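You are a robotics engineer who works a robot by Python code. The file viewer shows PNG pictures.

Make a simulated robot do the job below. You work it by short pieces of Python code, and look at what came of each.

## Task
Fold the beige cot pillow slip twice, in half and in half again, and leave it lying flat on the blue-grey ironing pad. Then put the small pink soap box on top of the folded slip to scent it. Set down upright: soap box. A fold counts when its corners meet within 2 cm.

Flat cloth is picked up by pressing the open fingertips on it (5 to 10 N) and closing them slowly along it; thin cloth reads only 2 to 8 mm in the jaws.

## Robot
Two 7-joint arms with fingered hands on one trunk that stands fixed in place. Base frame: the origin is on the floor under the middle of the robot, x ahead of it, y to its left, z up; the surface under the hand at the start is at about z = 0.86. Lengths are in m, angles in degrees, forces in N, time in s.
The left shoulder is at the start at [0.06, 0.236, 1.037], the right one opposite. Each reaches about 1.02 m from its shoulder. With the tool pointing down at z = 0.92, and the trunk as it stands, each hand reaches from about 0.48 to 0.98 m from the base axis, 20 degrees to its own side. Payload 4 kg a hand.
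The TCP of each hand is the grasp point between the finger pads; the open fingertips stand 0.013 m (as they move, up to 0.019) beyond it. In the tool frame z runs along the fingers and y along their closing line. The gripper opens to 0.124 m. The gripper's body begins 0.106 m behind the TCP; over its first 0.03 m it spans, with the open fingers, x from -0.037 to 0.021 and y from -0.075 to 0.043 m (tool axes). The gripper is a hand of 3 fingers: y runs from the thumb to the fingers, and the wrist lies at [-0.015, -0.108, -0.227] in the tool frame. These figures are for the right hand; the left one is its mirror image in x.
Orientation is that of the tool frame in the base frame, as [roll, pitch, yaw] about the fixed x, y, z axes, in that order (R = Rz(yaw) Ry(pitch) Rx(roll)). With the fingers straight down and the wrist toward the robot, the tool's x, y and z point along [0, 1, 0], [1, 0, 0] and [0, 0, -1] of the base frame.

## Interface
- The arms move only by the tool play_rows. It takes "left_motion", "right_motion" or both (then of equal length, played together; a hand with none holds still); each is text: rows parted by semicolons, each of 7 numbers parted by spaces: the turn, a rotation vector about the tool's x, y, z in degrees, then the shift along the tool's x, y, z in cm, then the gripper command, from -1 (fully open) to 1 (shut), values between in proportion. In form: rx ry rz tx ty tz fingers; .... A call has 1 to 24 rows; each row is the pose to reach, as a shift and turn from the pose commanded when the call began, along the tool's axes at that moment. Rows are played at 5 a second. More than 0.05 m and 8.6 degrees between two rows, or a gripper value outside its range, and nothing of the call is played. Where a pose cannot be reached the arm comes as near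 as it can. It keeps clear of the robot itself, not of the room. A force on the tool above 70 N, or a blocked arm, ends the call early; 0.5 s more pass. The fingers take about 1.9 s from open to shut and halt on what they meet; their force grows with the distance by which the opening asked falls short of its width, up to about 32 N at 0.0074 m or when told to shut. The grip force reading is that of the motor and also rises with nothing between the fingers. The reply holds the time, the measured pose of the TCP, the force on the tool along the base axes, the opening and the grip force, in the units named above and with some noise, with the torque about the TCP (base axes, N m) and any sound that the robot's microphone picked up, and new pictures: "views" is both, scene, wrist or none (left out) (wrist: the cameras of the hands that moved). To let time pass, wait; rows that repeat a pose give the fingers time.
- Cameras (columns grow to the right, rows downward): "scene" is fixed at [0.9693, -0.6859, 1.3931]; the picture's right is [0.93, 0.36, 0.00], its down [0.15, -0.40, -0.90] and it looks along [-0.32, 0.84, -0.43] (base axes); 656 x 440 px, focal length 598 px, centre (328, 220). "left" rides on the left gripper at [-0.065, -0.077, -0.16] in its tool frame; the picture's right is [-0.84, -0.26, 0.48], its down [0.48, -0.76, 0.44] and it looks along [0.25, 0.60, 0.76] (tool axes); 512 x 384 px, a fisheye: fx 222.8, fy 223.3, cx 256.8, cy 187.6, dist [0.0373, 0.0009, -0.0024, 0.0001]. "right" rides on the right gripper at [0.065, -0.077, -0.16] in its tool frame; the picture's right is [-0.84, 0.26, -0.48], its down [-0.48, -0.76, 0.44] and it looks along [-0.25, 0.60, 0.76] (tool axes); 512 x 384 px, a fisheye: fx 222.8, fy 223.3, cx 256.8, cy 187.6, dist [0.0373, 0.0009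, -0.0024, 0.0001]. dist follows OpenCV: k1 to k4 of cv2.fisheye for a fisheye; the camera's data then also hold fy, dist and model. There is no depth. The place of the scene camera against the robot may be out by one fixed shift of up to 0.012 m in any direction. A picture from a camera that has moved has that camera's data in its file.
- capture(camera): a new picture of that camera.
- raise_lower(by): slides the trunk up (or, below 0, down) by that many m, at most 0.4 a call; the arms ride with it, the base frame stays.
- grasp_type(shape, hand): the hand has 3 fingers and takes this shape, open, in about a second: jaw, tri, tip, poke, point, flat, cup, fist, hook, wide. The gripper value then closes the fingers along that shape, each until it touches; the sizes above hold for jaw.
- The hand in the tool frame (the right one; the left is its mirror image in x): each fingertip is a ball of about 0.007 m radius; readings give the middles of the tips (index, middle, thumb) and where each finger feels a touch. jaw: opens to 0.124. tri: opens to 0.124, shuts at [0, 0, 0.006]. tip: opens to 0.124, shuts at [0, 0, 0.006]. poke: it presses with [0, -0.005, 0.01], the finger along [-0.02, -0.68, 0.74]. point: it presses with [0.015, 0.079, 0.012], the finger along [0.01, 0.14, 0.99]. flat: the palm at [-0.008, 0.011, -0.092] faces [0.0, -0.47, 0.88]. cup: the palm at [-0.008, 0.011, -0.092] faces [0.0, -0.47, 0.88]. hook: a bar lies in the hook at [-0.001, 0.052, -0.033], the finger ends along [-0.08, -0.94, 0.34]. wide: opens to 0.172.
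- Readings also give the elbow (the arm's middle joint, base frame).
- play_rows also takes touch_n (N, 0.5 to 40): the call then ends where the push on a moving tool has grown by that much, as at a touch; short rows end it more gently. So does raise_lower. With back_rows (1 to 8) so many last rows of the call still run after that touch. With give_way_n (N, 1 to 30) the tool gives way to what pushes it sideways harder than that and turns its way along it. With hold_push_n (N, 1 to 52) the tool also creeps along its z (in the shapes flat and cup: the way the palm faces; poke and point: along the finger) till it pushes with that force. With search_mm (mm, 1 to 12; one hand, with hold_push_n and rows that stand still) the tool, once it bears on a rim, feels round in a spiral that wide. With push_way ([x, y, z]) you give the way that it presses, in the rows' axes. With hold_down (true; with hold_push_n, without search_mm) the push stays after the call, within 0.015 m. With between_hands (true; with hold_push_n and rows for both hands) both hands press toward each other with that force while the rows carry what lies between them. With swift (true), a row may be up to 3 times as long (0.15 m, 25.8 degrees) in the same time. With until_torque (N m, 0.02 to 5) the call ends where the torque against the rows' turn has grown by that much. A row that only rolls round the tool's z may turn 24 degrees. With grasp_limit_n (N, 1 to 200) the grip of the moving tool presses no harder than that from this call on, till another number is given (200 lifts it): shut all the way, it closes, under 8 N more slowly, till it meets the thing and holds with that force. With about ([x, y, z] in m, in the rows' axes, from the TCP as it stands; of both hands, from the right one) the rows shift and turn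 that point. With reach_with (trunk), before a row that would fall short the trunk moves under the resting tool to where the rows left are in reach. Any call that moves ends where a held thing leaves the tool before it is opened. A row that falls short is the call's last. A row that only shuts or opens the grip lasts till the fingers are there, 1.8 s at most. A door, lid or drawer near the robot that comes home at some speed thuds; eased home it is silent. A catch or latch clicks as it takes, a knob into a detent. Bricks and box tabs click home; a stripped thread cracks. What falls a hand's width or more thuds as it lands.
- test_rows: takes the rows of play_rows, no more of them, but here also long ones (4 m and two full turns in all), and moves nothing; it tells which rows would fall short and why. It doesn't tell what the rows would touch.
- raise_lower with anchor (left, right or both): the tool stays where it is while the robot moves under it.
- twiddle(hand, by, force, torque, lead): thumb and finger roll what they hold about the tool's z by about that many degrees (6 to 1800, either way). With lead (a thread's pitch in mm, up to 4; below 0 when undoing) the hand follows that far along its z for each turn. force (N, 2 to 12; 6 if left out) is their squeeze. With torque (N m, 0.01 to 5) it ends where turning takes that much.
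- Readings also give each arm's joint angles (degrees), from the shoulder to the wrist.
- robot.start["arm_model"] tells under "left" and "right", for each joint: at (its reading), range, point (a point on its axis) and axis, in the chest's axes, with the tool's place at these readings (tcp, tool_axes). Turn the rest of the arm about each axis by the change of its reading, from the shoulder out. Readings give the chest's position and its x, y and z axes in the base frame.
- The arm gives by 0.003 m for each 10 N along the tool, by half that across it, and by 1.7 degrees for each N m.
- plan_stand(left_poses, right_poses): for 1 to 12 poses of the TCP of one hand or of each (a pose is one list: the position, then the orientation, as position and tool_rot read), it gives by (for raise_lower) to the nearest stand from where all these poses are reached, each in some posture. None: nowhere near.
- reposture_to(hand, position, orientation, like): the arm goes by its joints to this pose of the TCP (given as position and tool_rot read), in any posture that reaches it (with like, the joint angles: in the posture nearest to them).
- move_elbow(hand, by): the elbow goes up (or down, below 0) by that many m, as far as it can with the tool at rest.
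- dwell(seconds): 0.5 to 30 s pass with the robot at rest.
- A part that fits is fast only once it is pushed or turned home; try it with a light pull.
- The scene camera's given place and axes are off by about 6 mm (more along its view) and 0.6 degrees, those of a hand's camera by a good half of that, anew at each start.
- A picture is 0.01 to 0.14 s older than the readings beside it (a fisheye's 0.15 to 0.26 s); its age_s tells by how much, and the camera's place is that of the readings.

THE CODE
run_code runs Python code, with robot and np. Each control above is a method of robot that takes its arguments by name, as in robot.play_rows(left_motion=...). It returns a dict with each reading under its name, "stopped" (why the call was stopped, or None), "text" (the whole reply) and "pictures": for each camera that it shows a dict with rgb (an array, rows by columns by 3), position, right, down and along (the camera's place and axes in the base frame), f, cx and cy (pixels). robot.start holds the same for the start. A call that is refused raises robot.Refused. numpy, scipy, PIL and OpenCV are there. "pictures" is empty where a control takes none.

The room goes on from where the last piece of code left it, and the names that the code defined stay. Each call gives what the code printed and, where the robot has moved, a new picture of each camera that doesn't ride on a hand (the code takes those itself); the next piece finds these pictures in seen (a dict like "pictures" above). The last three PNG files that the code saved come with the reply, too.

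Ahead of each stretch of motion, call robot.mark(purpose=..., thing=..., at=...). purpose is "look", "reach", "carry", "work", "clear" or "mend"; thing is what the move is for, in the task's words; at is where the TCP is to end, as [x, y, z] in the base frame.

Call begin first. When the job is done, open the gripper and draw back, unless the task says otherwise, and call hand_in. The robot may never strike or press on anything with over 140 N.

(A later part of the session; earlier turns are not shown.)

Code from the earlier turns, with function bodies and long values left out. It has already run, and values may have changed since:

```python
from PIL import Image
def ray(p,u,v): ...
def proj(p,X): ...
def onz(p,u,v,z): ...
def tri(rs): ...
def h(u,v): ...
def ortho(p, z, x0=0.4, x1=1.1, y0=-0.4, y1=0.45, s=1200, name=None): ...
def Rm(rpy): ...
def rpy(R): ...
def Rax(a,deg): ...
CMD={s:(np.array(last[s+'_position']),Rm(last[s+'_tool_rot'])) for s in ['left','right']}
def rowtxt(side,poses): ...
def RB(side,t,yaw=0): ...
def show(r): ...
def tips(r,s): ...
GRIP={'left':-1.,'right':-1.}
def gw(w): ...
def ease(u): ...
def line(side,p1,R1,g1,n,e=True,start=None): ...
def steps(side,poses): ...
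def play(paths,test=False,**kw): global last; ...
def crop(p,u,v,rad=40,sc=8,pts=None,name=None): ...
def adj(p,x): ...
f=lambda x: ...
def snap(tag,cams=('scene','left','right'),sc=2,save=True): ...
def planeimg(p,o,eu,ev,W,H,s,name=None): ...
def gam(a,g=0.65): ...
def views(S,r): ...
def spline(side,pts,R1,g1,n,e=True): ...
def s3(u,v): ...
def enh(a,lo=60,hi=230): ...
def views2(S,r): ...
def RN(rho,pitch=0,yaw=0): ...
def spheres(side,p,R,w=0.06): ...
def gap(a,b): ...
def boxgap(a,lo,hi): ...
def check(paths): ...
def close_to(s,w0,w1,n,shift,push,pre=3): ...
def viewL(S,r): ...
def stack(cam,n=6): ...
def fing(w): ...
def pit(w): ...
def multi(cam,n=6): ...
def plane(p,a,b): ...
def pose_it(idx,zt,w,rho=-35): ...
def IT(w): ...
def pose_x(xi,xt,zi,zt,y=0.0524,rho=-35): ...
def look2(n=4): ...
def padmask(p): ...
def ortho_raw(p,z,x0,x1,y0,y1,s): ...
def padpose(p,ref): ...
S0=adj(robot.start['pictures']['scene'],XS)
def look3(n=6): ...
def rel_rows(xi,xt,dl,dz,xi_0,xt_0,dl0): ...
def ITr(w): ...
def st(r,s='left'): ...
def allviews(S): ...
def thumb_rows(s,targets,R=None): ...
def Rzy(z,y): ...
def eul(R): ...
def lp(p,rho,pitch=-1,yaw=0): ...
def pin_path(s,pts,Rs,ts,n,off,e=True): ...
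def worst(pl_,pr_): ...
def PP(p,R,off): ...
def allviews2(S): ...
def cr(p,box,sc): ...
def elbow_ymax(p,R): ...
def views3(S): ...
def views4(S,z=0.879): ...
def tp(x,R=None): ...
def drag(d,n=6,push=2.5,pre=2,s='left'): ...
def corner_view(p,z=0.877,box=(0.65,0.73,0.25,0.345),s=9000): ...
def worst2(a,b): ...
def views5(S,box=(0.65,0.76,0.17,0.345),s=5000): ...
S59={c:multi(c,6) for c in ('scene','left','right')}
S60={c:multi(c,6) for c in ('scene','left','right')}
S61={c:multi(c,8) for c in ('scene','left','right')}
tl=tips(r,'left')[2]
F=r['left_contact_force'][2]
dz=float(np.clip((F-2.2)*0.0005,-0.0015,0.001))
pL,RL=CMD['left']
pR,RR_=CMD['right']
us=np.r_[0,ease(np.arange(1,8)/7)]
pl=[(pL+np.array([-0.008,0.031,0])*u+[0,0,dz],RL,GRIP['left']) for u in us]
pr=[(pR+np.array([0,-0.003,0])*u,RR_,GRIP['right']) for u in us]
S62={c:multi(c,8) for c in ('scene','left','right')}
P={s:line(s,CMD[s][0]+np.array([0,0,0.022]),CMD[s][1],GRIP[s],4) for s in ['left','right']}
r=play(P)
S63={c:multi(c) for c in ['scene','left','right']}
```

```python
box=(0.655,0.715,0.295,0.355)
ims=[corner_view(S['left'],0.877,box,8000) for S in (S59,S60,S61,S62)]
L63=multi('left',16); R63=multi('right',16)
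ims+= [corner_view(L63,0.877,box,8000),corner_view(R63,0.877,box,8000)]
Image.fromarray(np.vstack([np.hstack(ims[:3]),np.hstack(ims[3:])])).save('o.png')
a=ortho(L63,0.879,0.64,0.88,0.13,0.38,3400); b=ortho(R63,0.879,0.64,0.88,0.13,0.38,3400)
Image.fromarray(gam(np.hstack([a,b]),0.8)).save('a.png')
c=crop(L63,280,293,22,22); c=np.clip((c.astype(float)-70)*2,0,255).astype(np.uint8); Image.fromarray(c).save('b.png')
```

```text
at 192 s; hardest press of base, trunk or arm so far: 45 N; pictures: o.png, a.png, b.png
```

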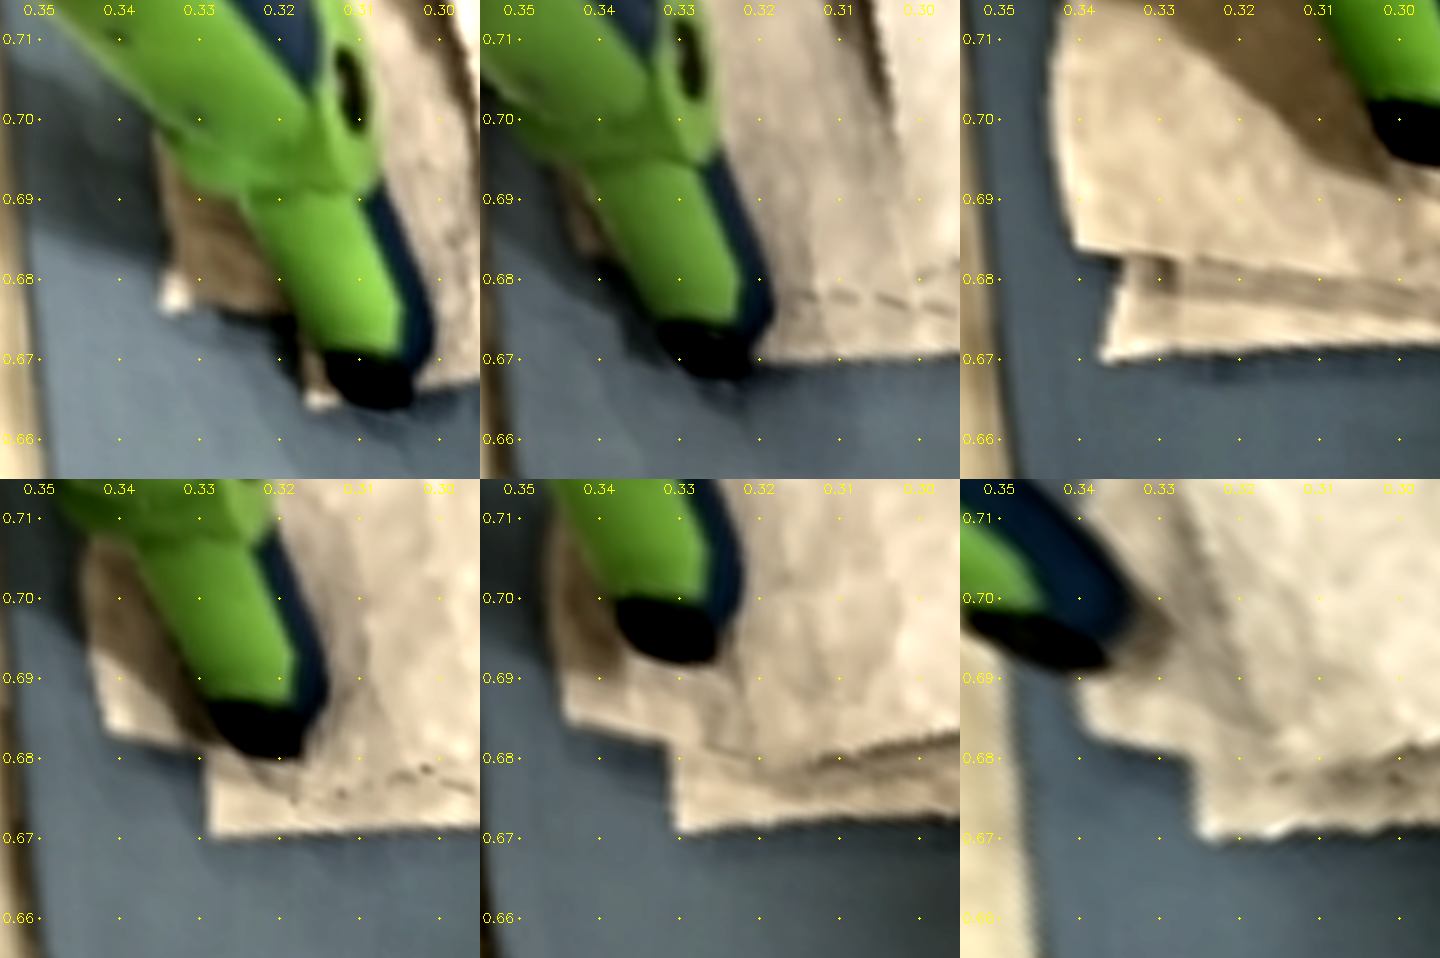

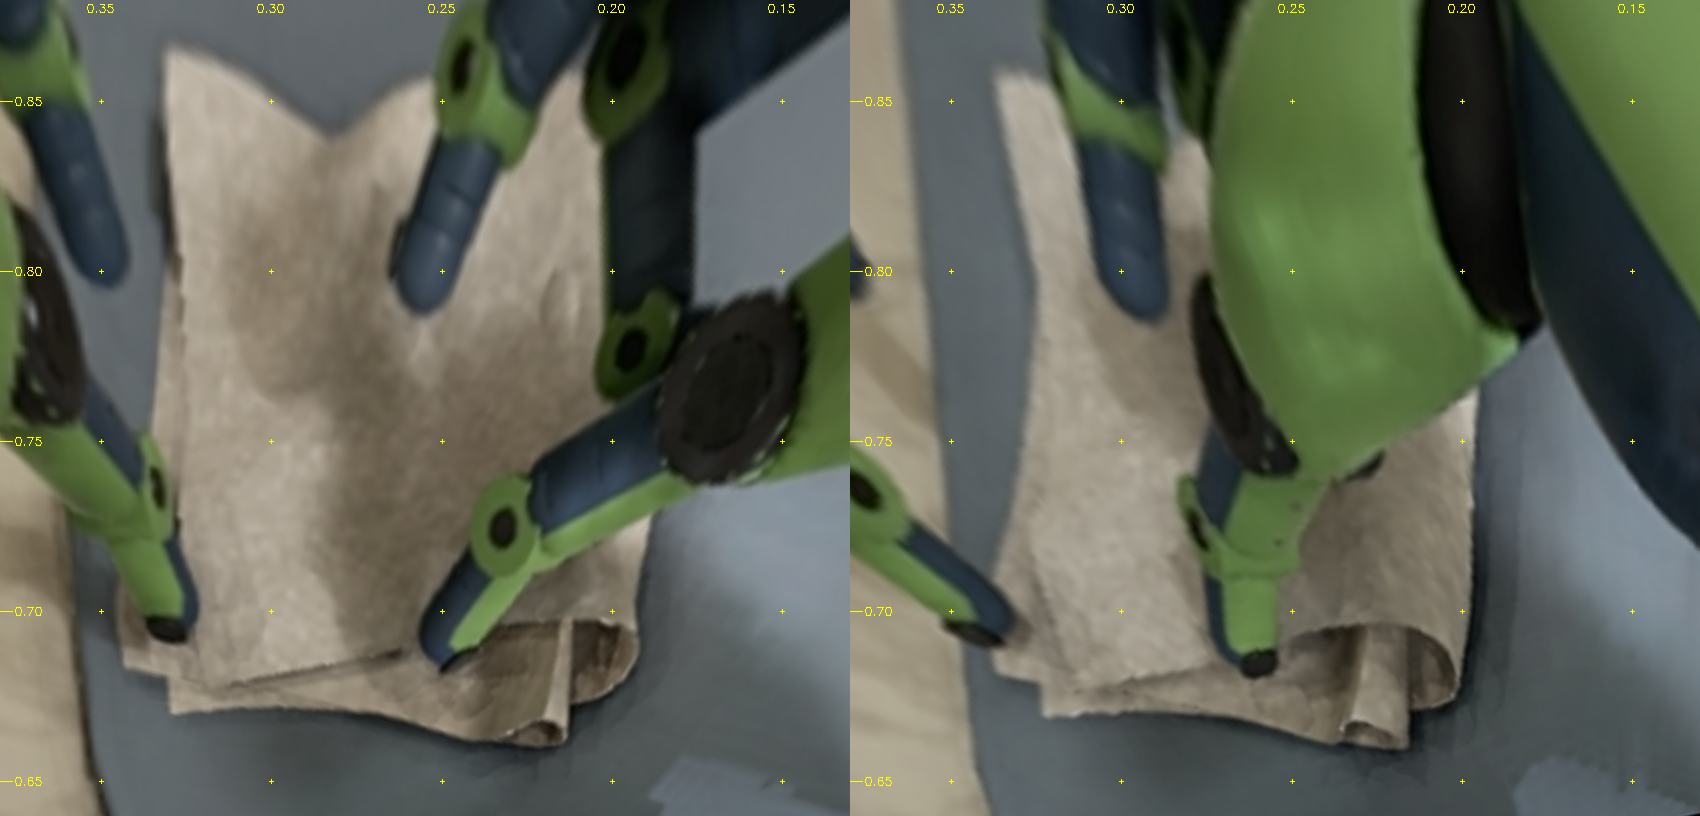

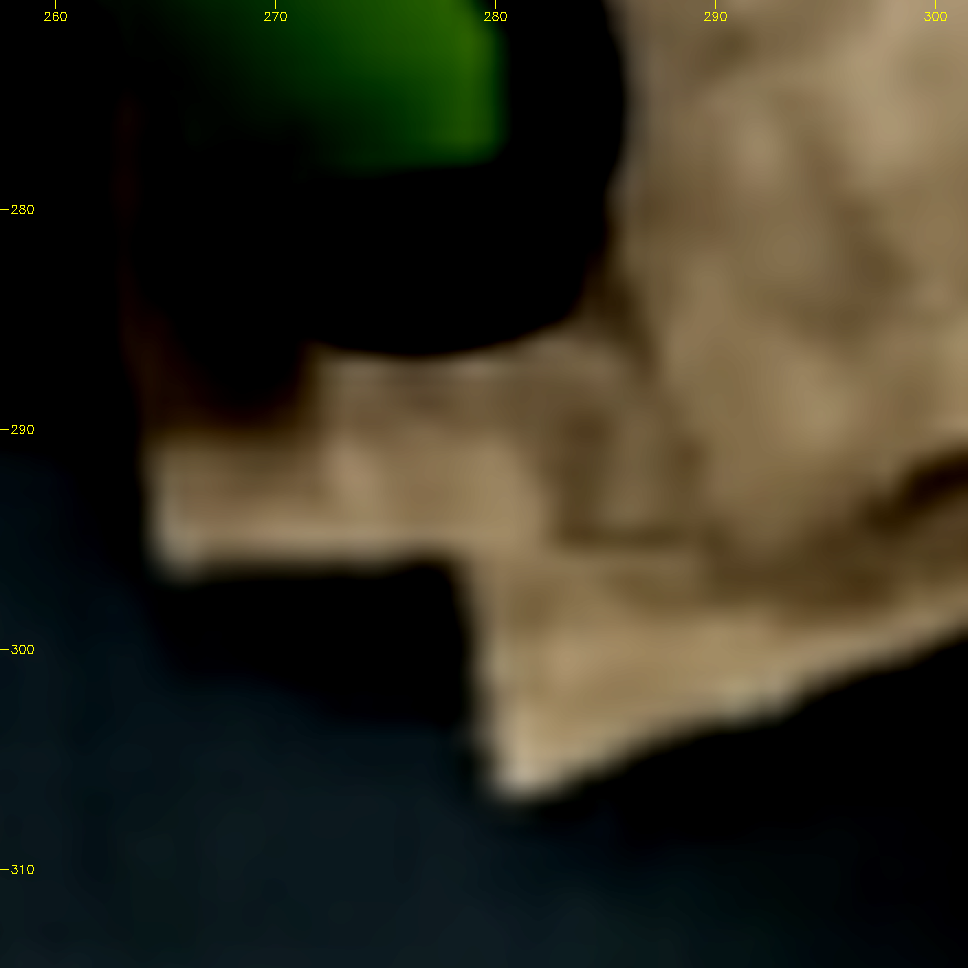

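```python
box=(0.655,0.735,0.175,0.355)
ims=[np.hstack([corner_view(S['left'],0.877,box,4600),corner_view(S['right'],0.877,box,4600)]) for S in (S60,S61,S62,dict(left=L63,right=R63))]
Image.fromarray(np.vstack(ims)).save('o.png')
ims=[gam(crop(S['scene'],375,245,28,12),0.8) for S in (S60,S61,S62,S63)]
Image.fromarray(np.vstack([np.hstack(ims[:2]),np.hstack(ims[2:])])).save('a.png')
for S in (S60,S61,S62,S63): print(np.round(S['left']['position'],3),np.round(S['right']['position'],3))
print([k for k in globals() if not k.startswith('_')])
```

```text
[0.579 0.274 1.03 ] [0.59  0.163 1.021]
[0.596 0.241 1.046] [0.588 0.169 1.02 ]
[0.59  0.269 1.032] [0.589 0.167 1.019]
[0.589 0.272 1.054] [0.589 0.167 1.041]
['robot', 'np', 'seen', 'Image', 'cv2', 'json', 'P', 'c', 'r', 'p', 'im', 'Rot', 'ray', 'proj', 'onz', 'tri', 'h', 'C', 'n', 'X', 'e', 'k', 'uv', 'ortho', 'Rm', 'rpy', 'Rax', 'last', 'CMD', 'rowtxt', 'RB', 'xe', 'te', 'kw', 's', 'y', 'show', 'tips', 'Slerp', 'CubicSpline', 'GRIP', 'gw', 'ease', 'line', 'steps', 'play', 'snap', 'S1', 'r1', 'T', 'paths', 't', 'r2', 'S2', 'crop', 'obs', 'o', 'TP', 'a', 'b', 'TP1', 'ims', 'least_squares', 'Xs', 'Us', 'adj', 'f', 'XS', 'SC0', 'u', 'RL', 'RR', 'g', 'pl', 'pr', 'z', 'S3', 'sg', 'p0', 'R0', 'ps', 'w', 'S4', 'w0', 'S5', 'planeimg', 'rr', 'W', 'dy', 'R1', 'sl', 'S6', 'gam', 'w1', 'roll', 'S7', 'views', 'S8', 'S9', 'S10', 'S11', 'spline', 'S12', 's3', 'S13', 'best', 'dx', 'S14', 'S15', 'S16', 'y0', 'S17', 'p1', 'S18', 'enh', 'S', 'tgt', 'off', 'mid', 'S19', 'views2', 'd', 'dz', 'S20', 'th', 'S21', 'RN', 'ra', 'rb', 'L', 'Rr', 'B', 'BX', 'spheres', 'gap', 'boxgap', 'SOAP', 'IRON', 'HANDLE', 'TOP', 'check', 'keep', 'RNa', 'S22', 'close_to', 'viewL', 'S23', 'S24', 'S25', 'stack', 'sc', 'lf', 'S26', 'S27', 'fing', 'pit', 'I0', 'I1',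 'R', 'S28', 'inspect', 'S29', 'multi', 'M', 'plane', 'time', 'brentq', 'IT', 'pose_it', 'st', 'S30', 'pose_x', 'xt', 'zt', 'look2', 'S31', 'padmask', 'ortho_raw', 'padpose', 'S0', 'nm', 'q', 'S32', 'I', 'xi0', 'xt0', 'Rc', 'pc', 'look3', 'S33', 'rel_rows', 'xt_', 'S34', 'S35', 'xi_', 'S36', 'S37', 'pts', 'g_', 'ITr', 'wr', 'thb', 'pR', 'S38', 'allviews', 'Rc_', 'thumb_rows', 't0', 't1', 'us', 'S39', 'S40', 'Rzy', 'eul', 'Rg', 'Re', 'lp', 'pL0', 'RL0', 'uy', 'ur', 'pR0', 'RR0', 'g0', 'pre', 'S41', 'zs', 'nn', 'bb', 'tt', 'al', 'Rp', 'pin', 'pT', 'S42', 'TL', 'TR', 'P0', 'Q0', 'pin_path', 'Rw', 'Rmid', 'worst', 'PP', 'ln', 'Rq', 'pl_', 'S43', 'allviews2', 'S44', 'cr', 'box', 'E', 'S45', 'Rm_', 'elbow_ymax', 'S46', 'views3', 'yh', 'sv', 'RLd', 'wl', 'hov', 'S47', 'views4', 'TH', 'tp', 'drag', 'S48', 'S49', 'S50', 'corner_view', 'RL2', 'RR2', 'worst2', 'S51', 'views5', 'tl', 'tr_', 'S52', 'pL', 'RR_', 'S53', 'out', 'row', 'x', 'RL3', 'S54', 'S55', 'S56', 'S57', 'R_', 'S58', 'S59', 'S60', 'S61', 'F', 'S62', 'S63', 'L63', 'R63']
at 192 s; hardest press of base, trunk or arm so far: 45 N; pictures: o.png, a.png
```

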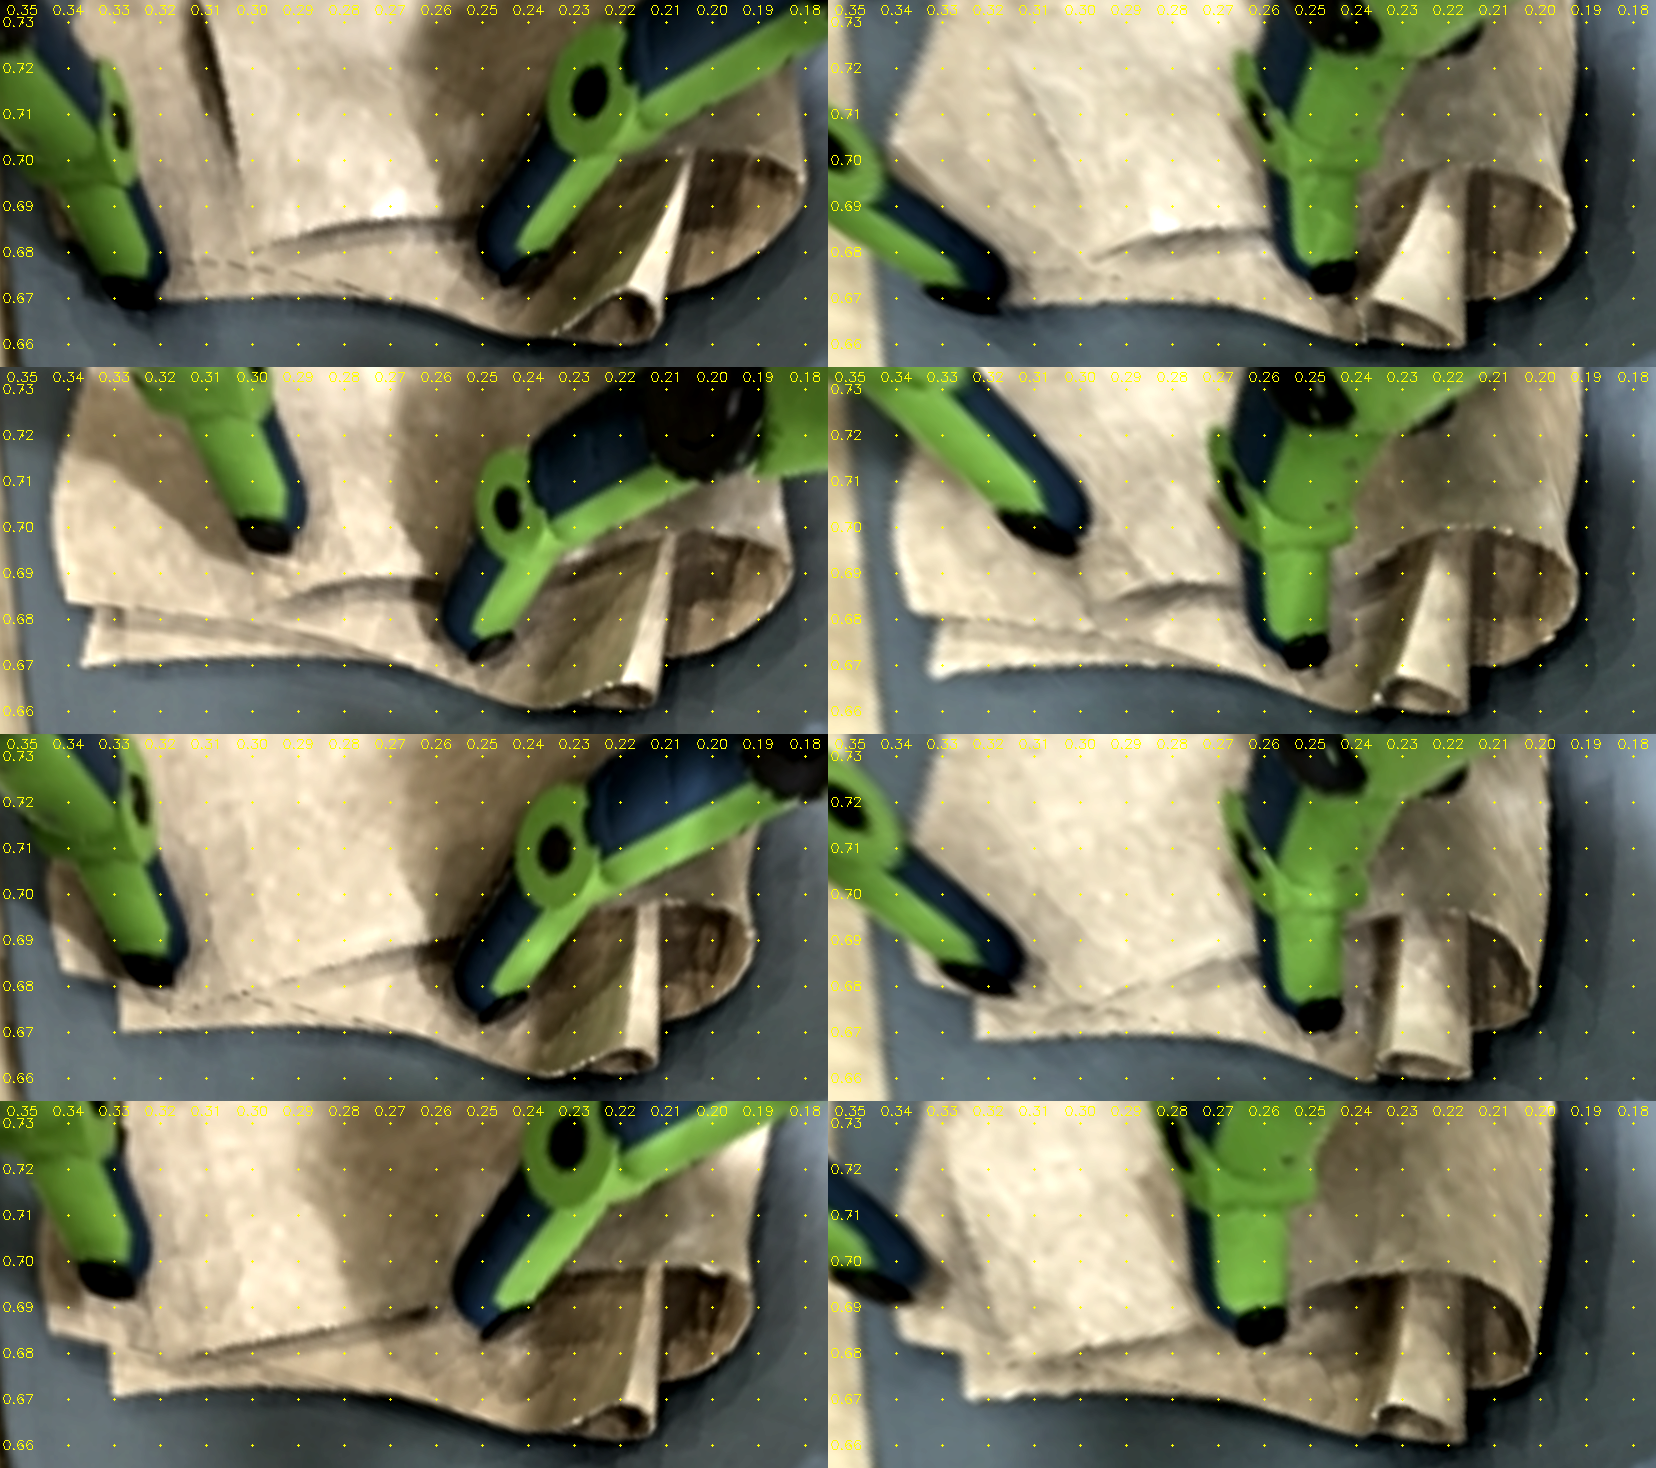

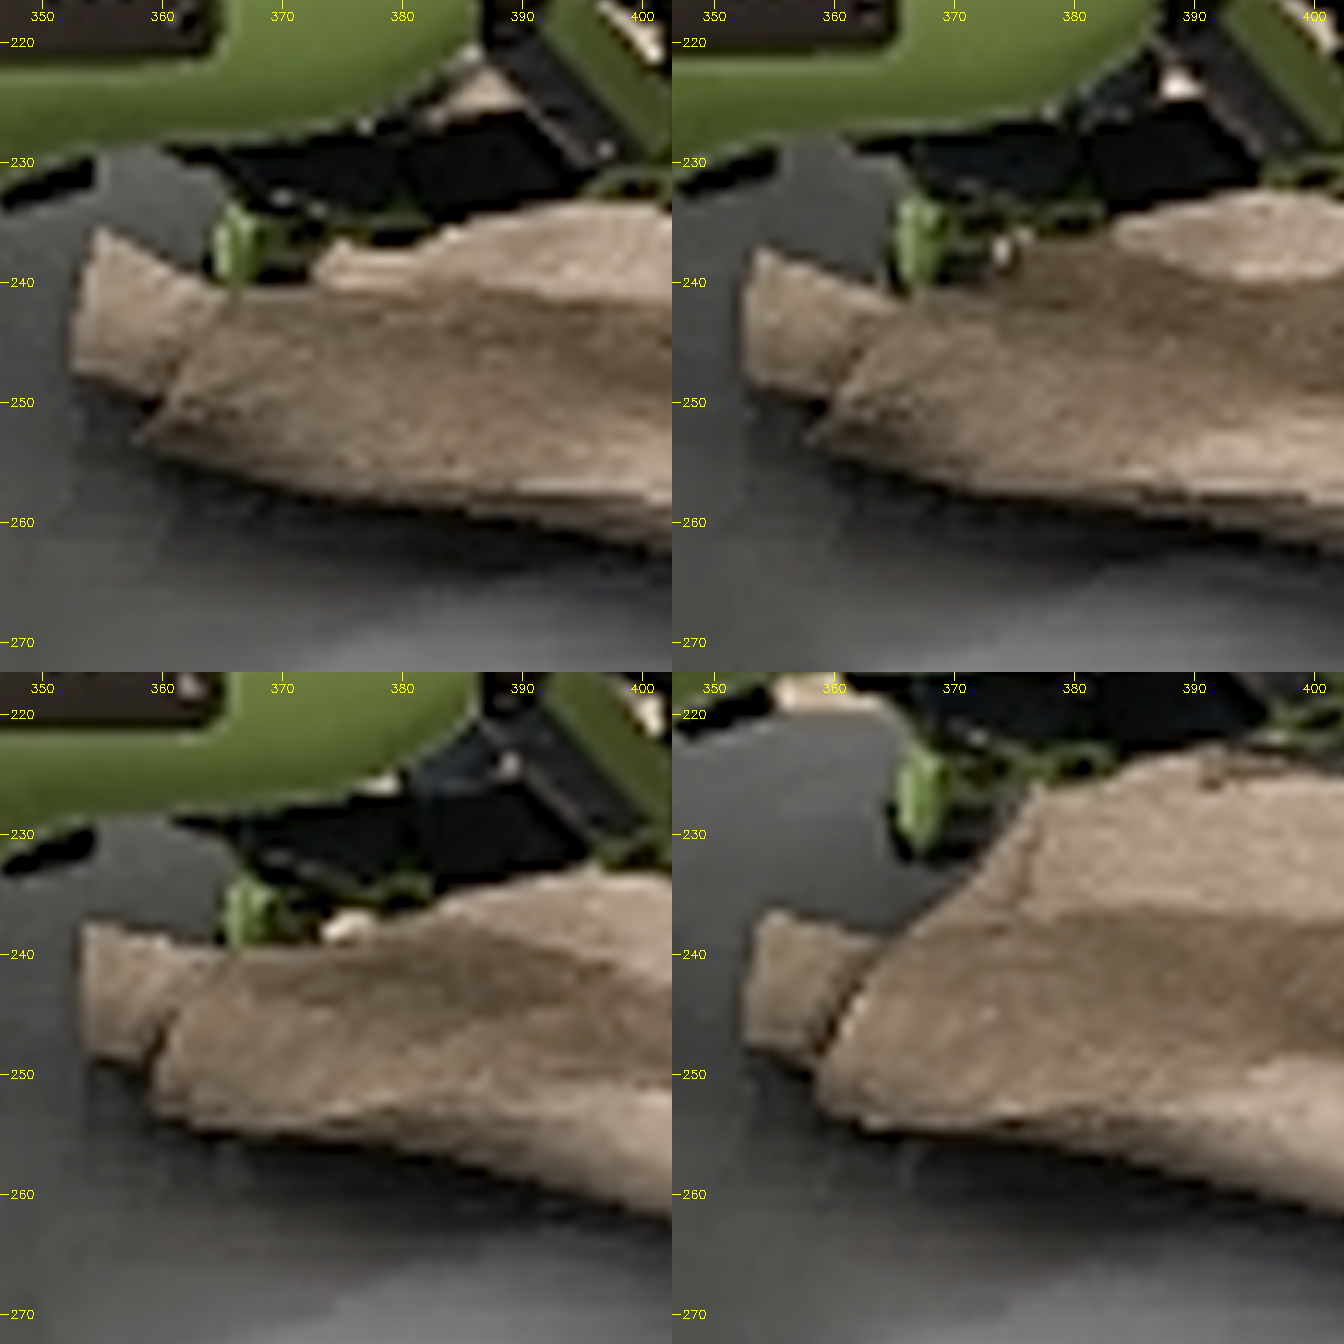

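```python
for s in ['left','right']: CMD[s]=(np.array(r[s+'_position']),Rm(r[s+'_tool_rot']))
def arc(t0,t1,n=6,h=0.0):
    u=np.arange(1,n+1)/n
    sxy=np.minimum(1,ease(np.minimum(1,u/0.7))); sz=1-(1-u)**1.6
    sz=ease(u)*0.5+sz*0.5
    return [np.r_[t0[:2]+(np.array(t1[:2])-t0[:2])*a,t0[2]+(t1[2]-t0[2])*b+h*np.sin(np.pi*k)] for a,b,k in zip(sxy,sz,u)]
tl=tips(r,'left')[2]; tr_=tips(r,'right')[2]
P={'left':thumb_rows('left',arc(tl,[0.690,0.309,0.8838],7)+[[0.690,0.309,0.8838]]*2),
   'right':thumb_rows('right',arc(tr_,[0.678,0.267,0.8812],7)+[[0.678,0.267,0.8812]]*2)}
check(P)
robot.mark(purpose='reach',thing='pillow slip',at=list(map(float,P['right'][-1][0])))
r=play(P)
st(r,'left');st(r,'right')
S64={c:multi(c) for c in ['scene','left','right']}
views5(S64,box=(0.655,0.735,0.175,0.355),s=4600)
```

```text
hands [0.051 0.043 0.036 0.029 0.026 0.026 0.026 0.026 0.026]
left {'soap': np.float64(0.371), 'iron': np.float64(0.435), 'handle': np.float64(0.467)} top(body) 0.031
right {'soap': np.float64(0.16), 'iron': np.float64(0.223), 'handle': np.float64(0.251)} top(body) 0.019
left idx [0.7517 0.3173 0.9084] thb [0.6912 0.3087 0.8841] w 0.049 F [0.5, 0.1, -0.6] tq [-0.01, 0.03, -0.01] grip 0.2 touch None | None
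  pos [0.7199, 0.3143, 0.902] [159.7, 7.5, 93.0] cmd [0.7187 0.3146 0.9017]
right idx [0.7377 0.2735 0.9084] thb [0.6784 0.2654 0.8828] w 0.0495 F [-0.2, -0.3, 0.8] tq [0.01, 0.01, 0.01] grip 0.1 touch None | None
  pos [0.7079, 0.2651, 0.8998] [151.2, -39.3, 118.6] cmd [0.7075 0.2667 0.8982]
at 194 s; hardest press of base, trunk or arm so far: 45 N; pictures: scene, a.png, o.png
```

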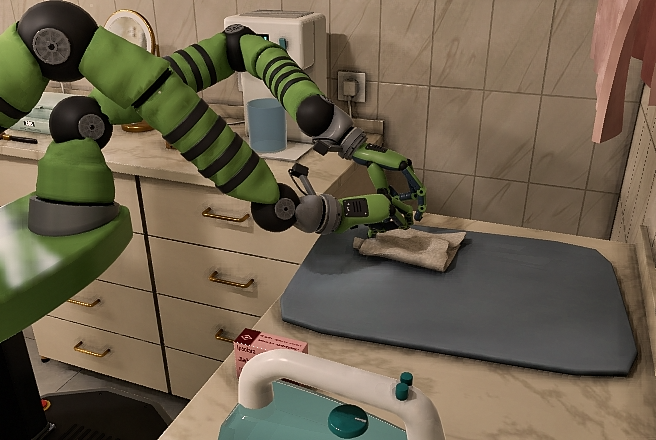

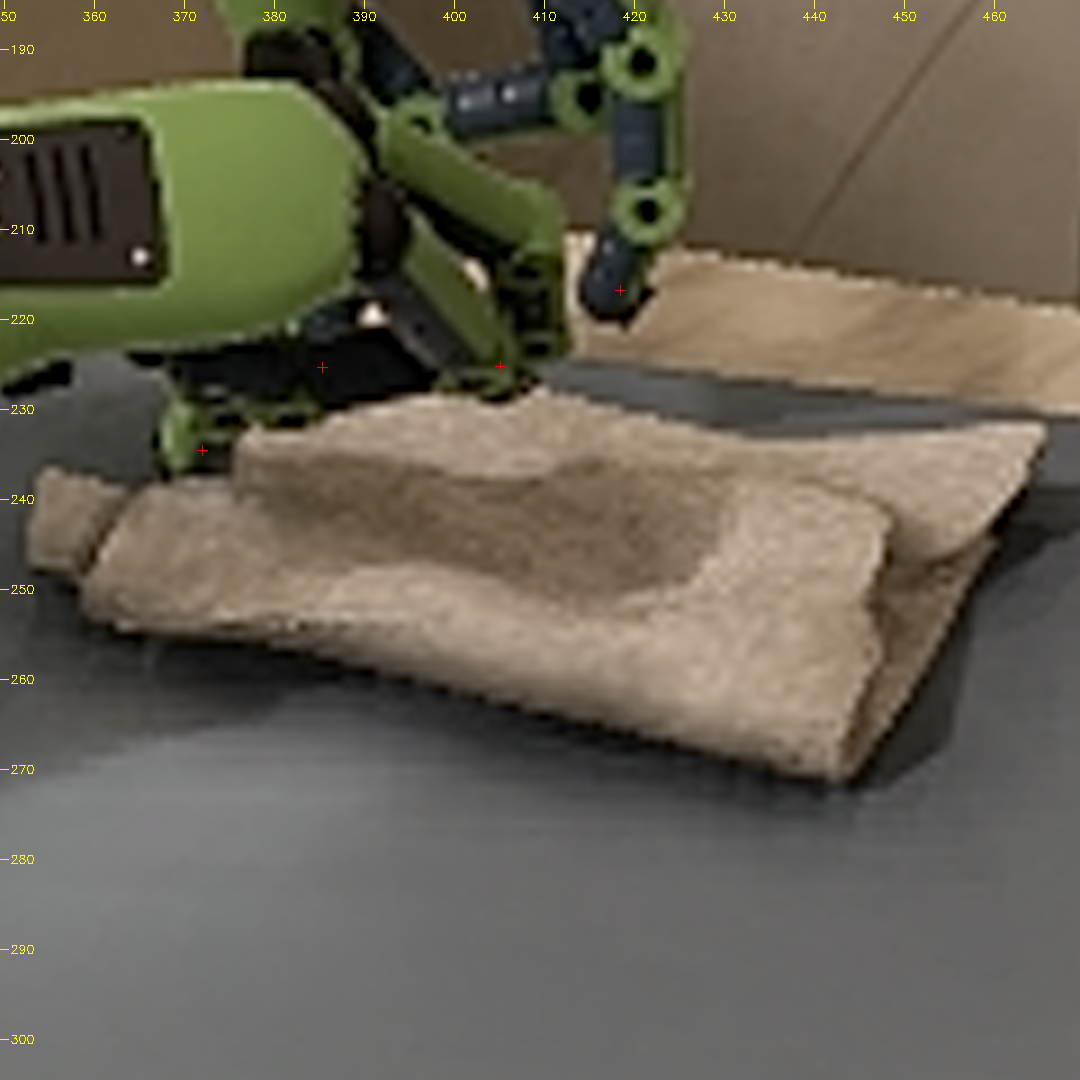

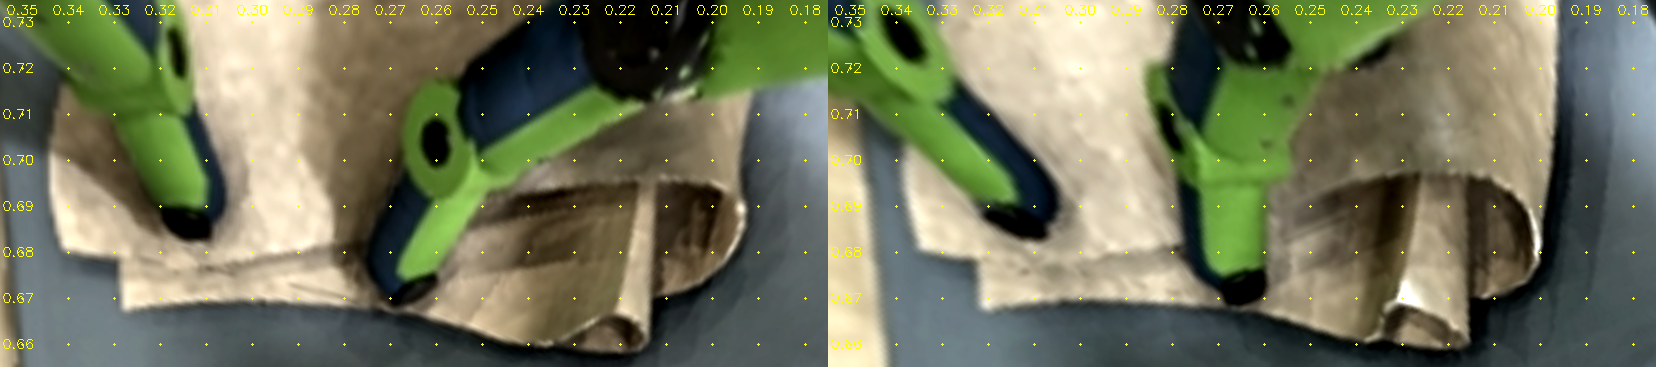

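```python
pR_,RR_=CMD['right']; pL_,RL_=CMD['left']
rows=[pR_+np.array([-0.0012,0,-0.0012]),pR_+np.array([-0.002,-0.001,-0.0021])]
for k in ease(np.arange(1,8)/7): rows.append(pR_+np.array([-0.002-0.003*k,-0.001-0.016*k,-0.0021]))
rows+= [rows[-1]]*2
P={'right':[(q,RR_,GRIP['right']) for q in rows],'left':[(pL_+np.array([0,0,-0.0009]),RL_,GRIP['left'])]*len(rows)}
robot.mark(purpose='work',thing='pillow slip',at=list(map(float,rows[-1])))
r=play(P)
st(r,'left');st(r,'right')
S65={c:multi(c) for c in ['scene','left','right']}
box=(0.655,0.735,0.175,0.355)
Image.fromarray(np.vstack([np.hstack([corner_view(S['left'],0.877,box,4600),corner_view(S['right'],0.877,box,4600)]) for S in (S64,S65)])).save('o.png')
print(padpose(S65['scene'],S0))
```

```text
left idx [0.7521 0.3169 0.9081] thb [0.6916 0.3083 0.8838] w 0.049 F [1.3, -0.1, 0.8] tq [0.02, -0.02, 0.01] grip 0.0 touch None | None
  pos [0.7203, 0.3139, 0.9017] [159.7, 7.5, 93.0] cmd [0.7187 0.3146 0.9008]
right idx [0.7309 0.2584 0.907 ] thb [0.6721 0.2505 0.8824] w 0.0488 F [-0.9, 0.7, 3.6] tq [0.08, 0.06, -0.05] grip 0.1 touch None | None
  pos [0.7011, 0.25, 0.8985] [151.2, -39.4, 118.6] cmd [0.7025 0.2497 0.8961]
[1.92 0.86 1.18]
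at 196 s; hardest press of base, trunk or arm so far: 45 N; pictures: scene, o.png
```

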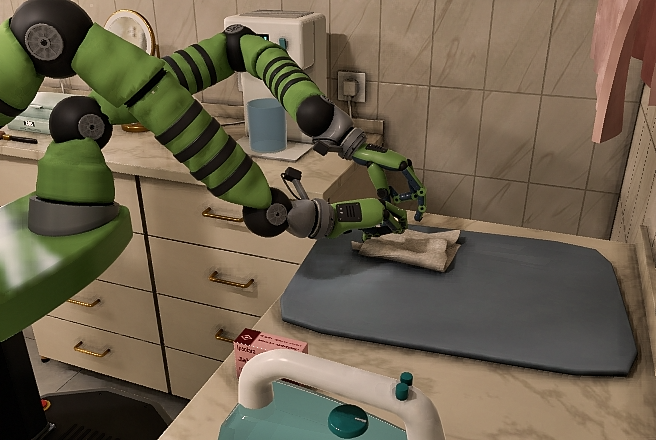

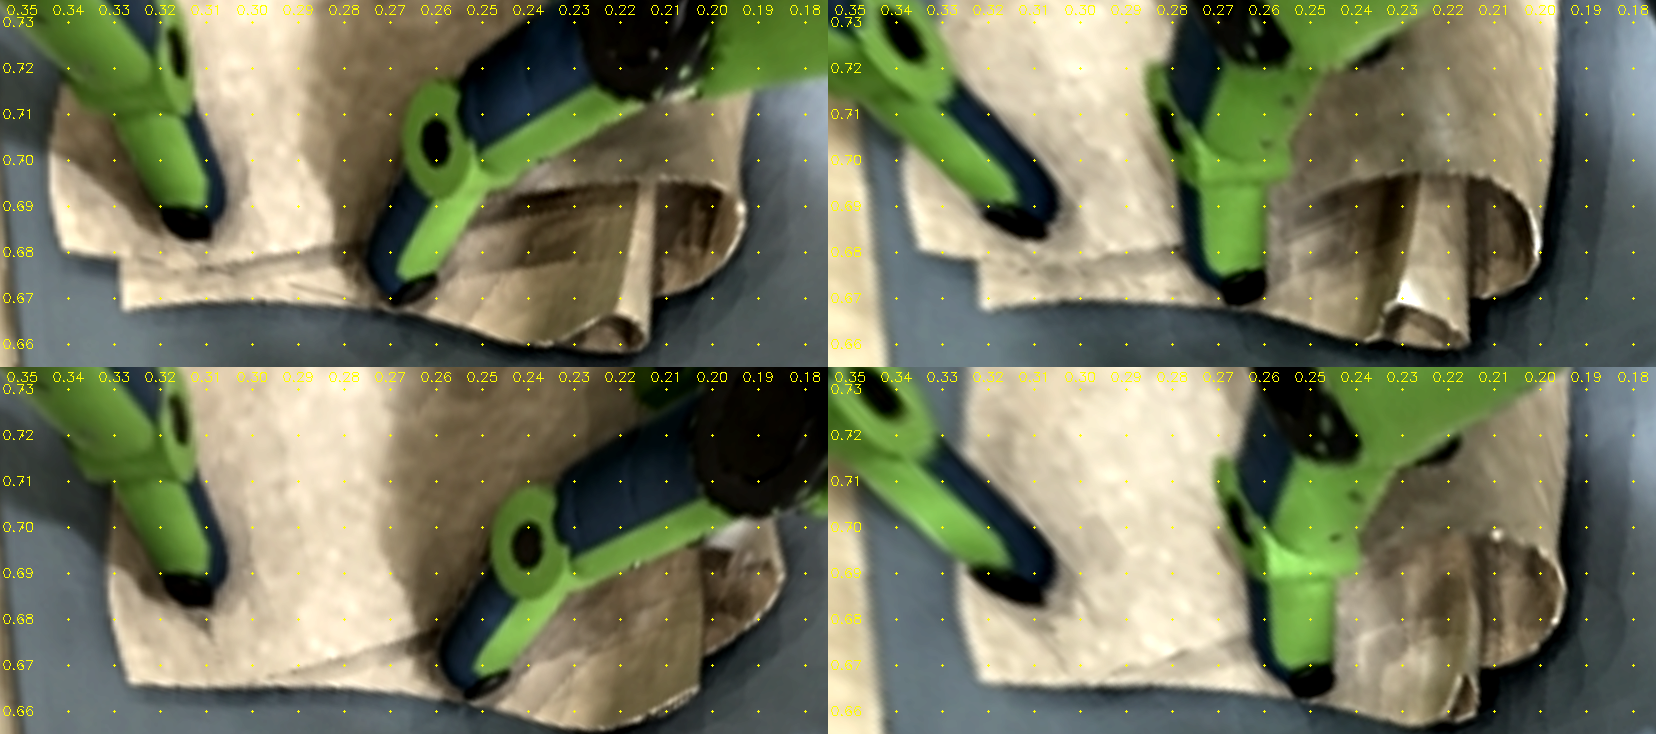

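```python
L65=multi('left',16); R65=multi('right',16)
box=(0.655,0.745,0.27,0.345)
def cv2x(p,box,s,z=0.877):
    im=corner_view(p,z,box,s).astype(float)
    return np.clip((im-110)*1.9,0,255).astype(np.uint8)
Image.fromarray(np.hstack([cv2x(L65,box,10000),cv2x(R65,box,10000)])).save('o.png')
S65.update(left=L65,right=R65)
TP=np.vstack([tips(r,'left')[[0,2]],tips(r,'right')[[0,2]]])
Image.fromarray(gam(crop(S65['scene'],410,245,60,9,TP),0.8)).save('a.png')
Image.fromarray(gam(crop(L65,330,230,100,5),0.85)).save('b.png')
```

```text
at 196 s; hardest press of base, trunk or arm so far: 45 N; pictures: o.png, a.png, b.png
```

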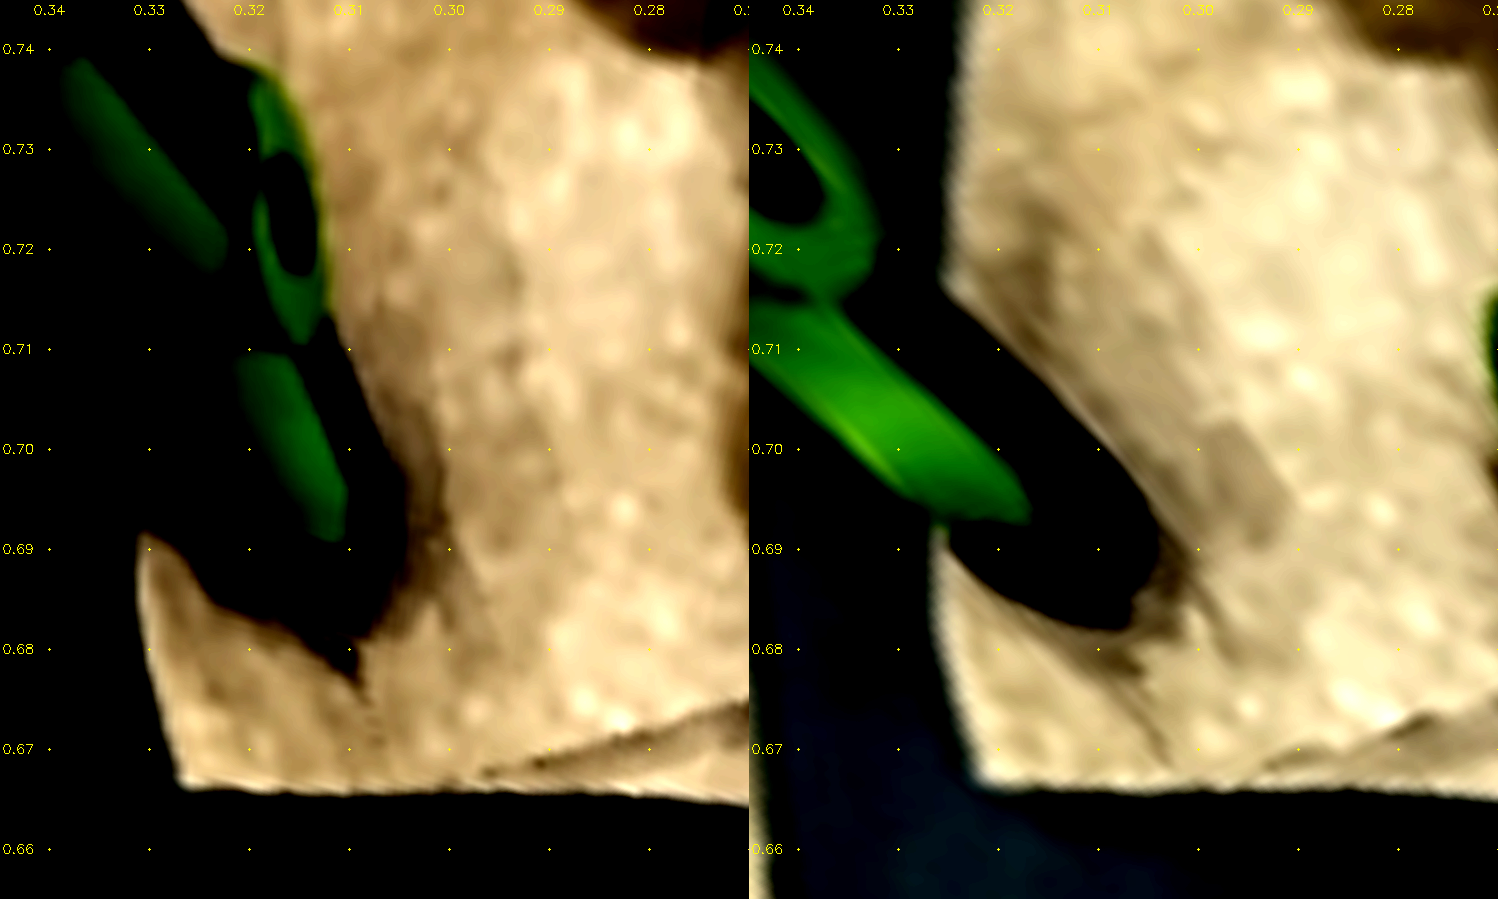

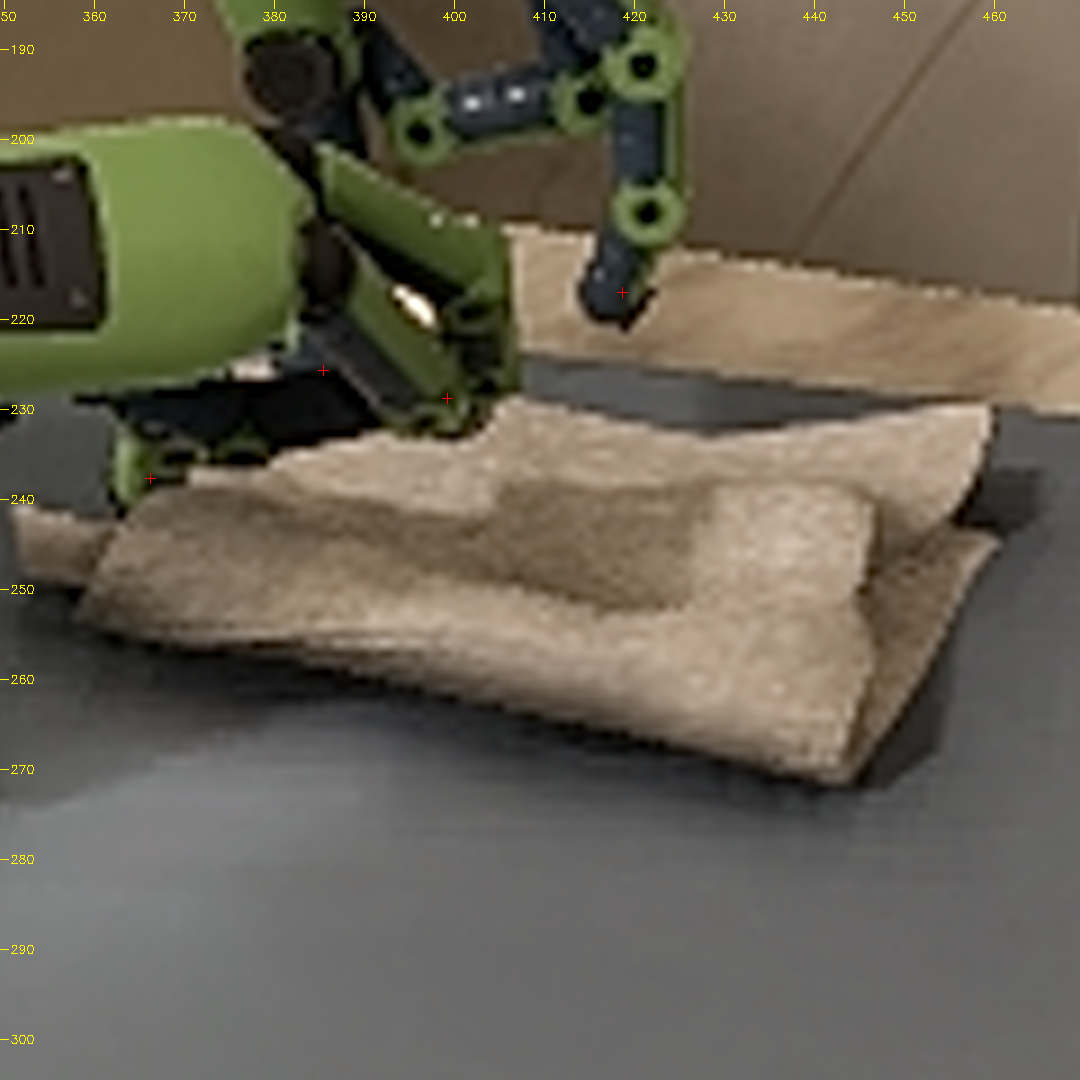

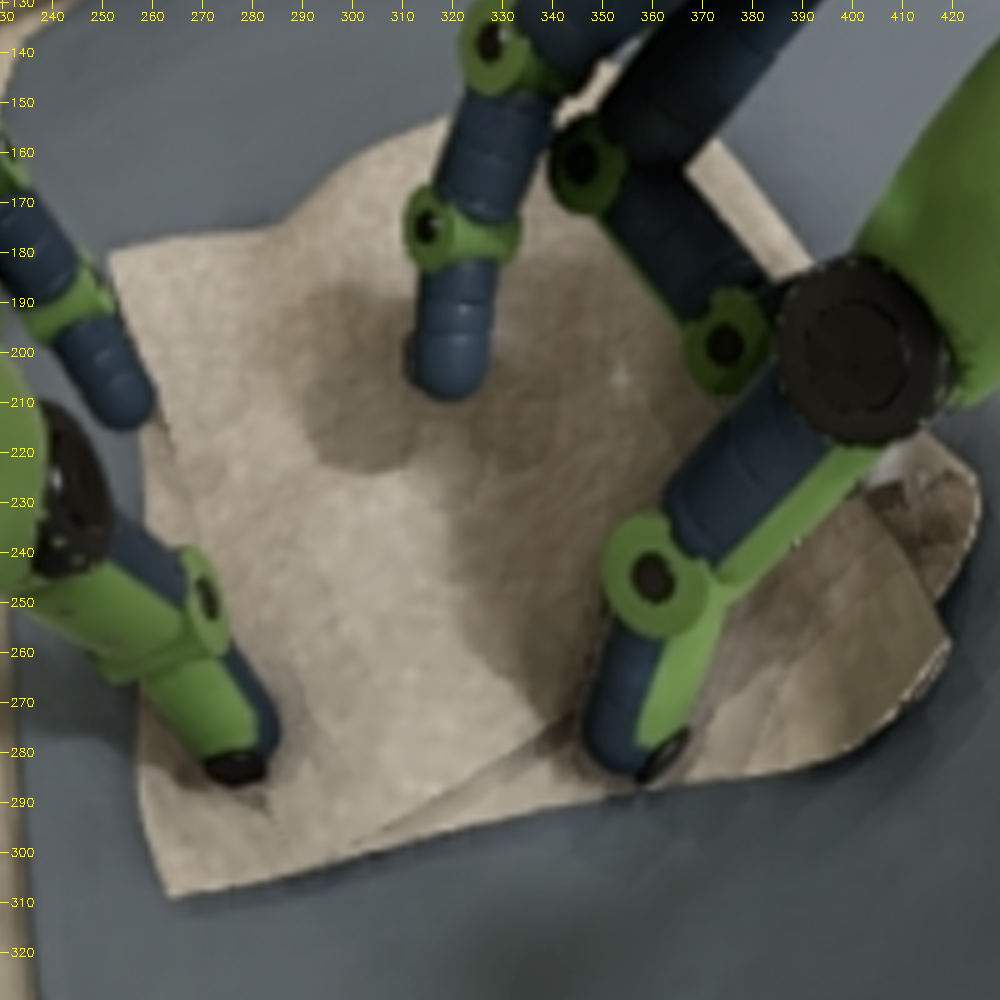

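```python
for s in ['left','right']: CMD[s]=(np.array(r[s+'_position']),Rm(r[s+'_tool_rot']))
tl=tips(r,'left')[2]; tr_=tips(r,'right')[2]
Lw=[tl+[0,0,0.004],[0.689,0.305,0.890],[0.683,0.298,0.890],[0.6805,0.2945,0.887],[0.680,0.294,0.8835],[0.680,0.294,0.882],[0.680,0.294,0.882],[0.680,0.294,0.882]]
Rw_=[tr_+[0,0,0.003],[0.6715,0.248,0.888],[0.670,0.243,0.888],[0.6695,0.240,0.885],[0.6695,0.2395,0.881],[0.6695,0.2395,0.8795],[0.6695,0.2395,0.8795],[0.6695,0.2395,0.8795]]
P={'left':thumb_rows('left',Lw),'right':thumb_rows('right',Rw_)}
check(P)
robot.mark(purpose='reach',thing='pillow slip',at=list(map(float,P['left'][-1][0])))
r=play(P)
st(r,'left');st(r,'right')
S66={c:multi(c,10) for c in ['scene','left','right']}
box=(0.65,0.73,0.175,0.355)
Image.fromarray(np.vstack([np.hstack([corner_view(S['left'],0.877,box,4600),corner_view(S['right'],0.877,box,4600)]) for S in (S65,S66)])).save('o.png')
Image.fromarray(gam(crop(S66['left'],330,230,100,5),0.85)).save('b.png')
```

```text
hands [0.044 0.042 0.04  0.039 0.039 0.039 0.039 0.039]
left {'soap': np.float64(0.357), 'iron': np.float64(0.422), 'handle': np.float64(0.455)} top(body) 0.029
right {'soap': np.float64(0.142), 'iron': np.float64(0.21), 'handle': np.float64(0.244)} top(body) 0.016
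left idx [0.7395 0.303  0.9066] thb [0.6794 0.2965 0.8818] w 0.0495 F [0.2, -0.8, 0.8] tq [-0.01, 0.02, 0.01] grip 0.0 touch None | None
  pos [0.7077, 0.3, 0.9003] [159.8, 7.6, 92.9] cmd [0.7087 0.2996 0.8999]
right idx [0.7297 0.2467 0.9044] thb [0.6708 0.2388 0.8799] w 0.0499 F [-1.6, 0.7, 4.8] tq [0.01, 0.18, -0.03] grip 0.2 touch None | None
  pos [0.6999, 0.2383, 0.8959] [151.3, -39.6, 118.6] cmd [0.6985 0.239  0.8956]
at 198 s; hardest press of base, trunk or arm so far: 45 N; pictures: scene, o.png, b.png
```

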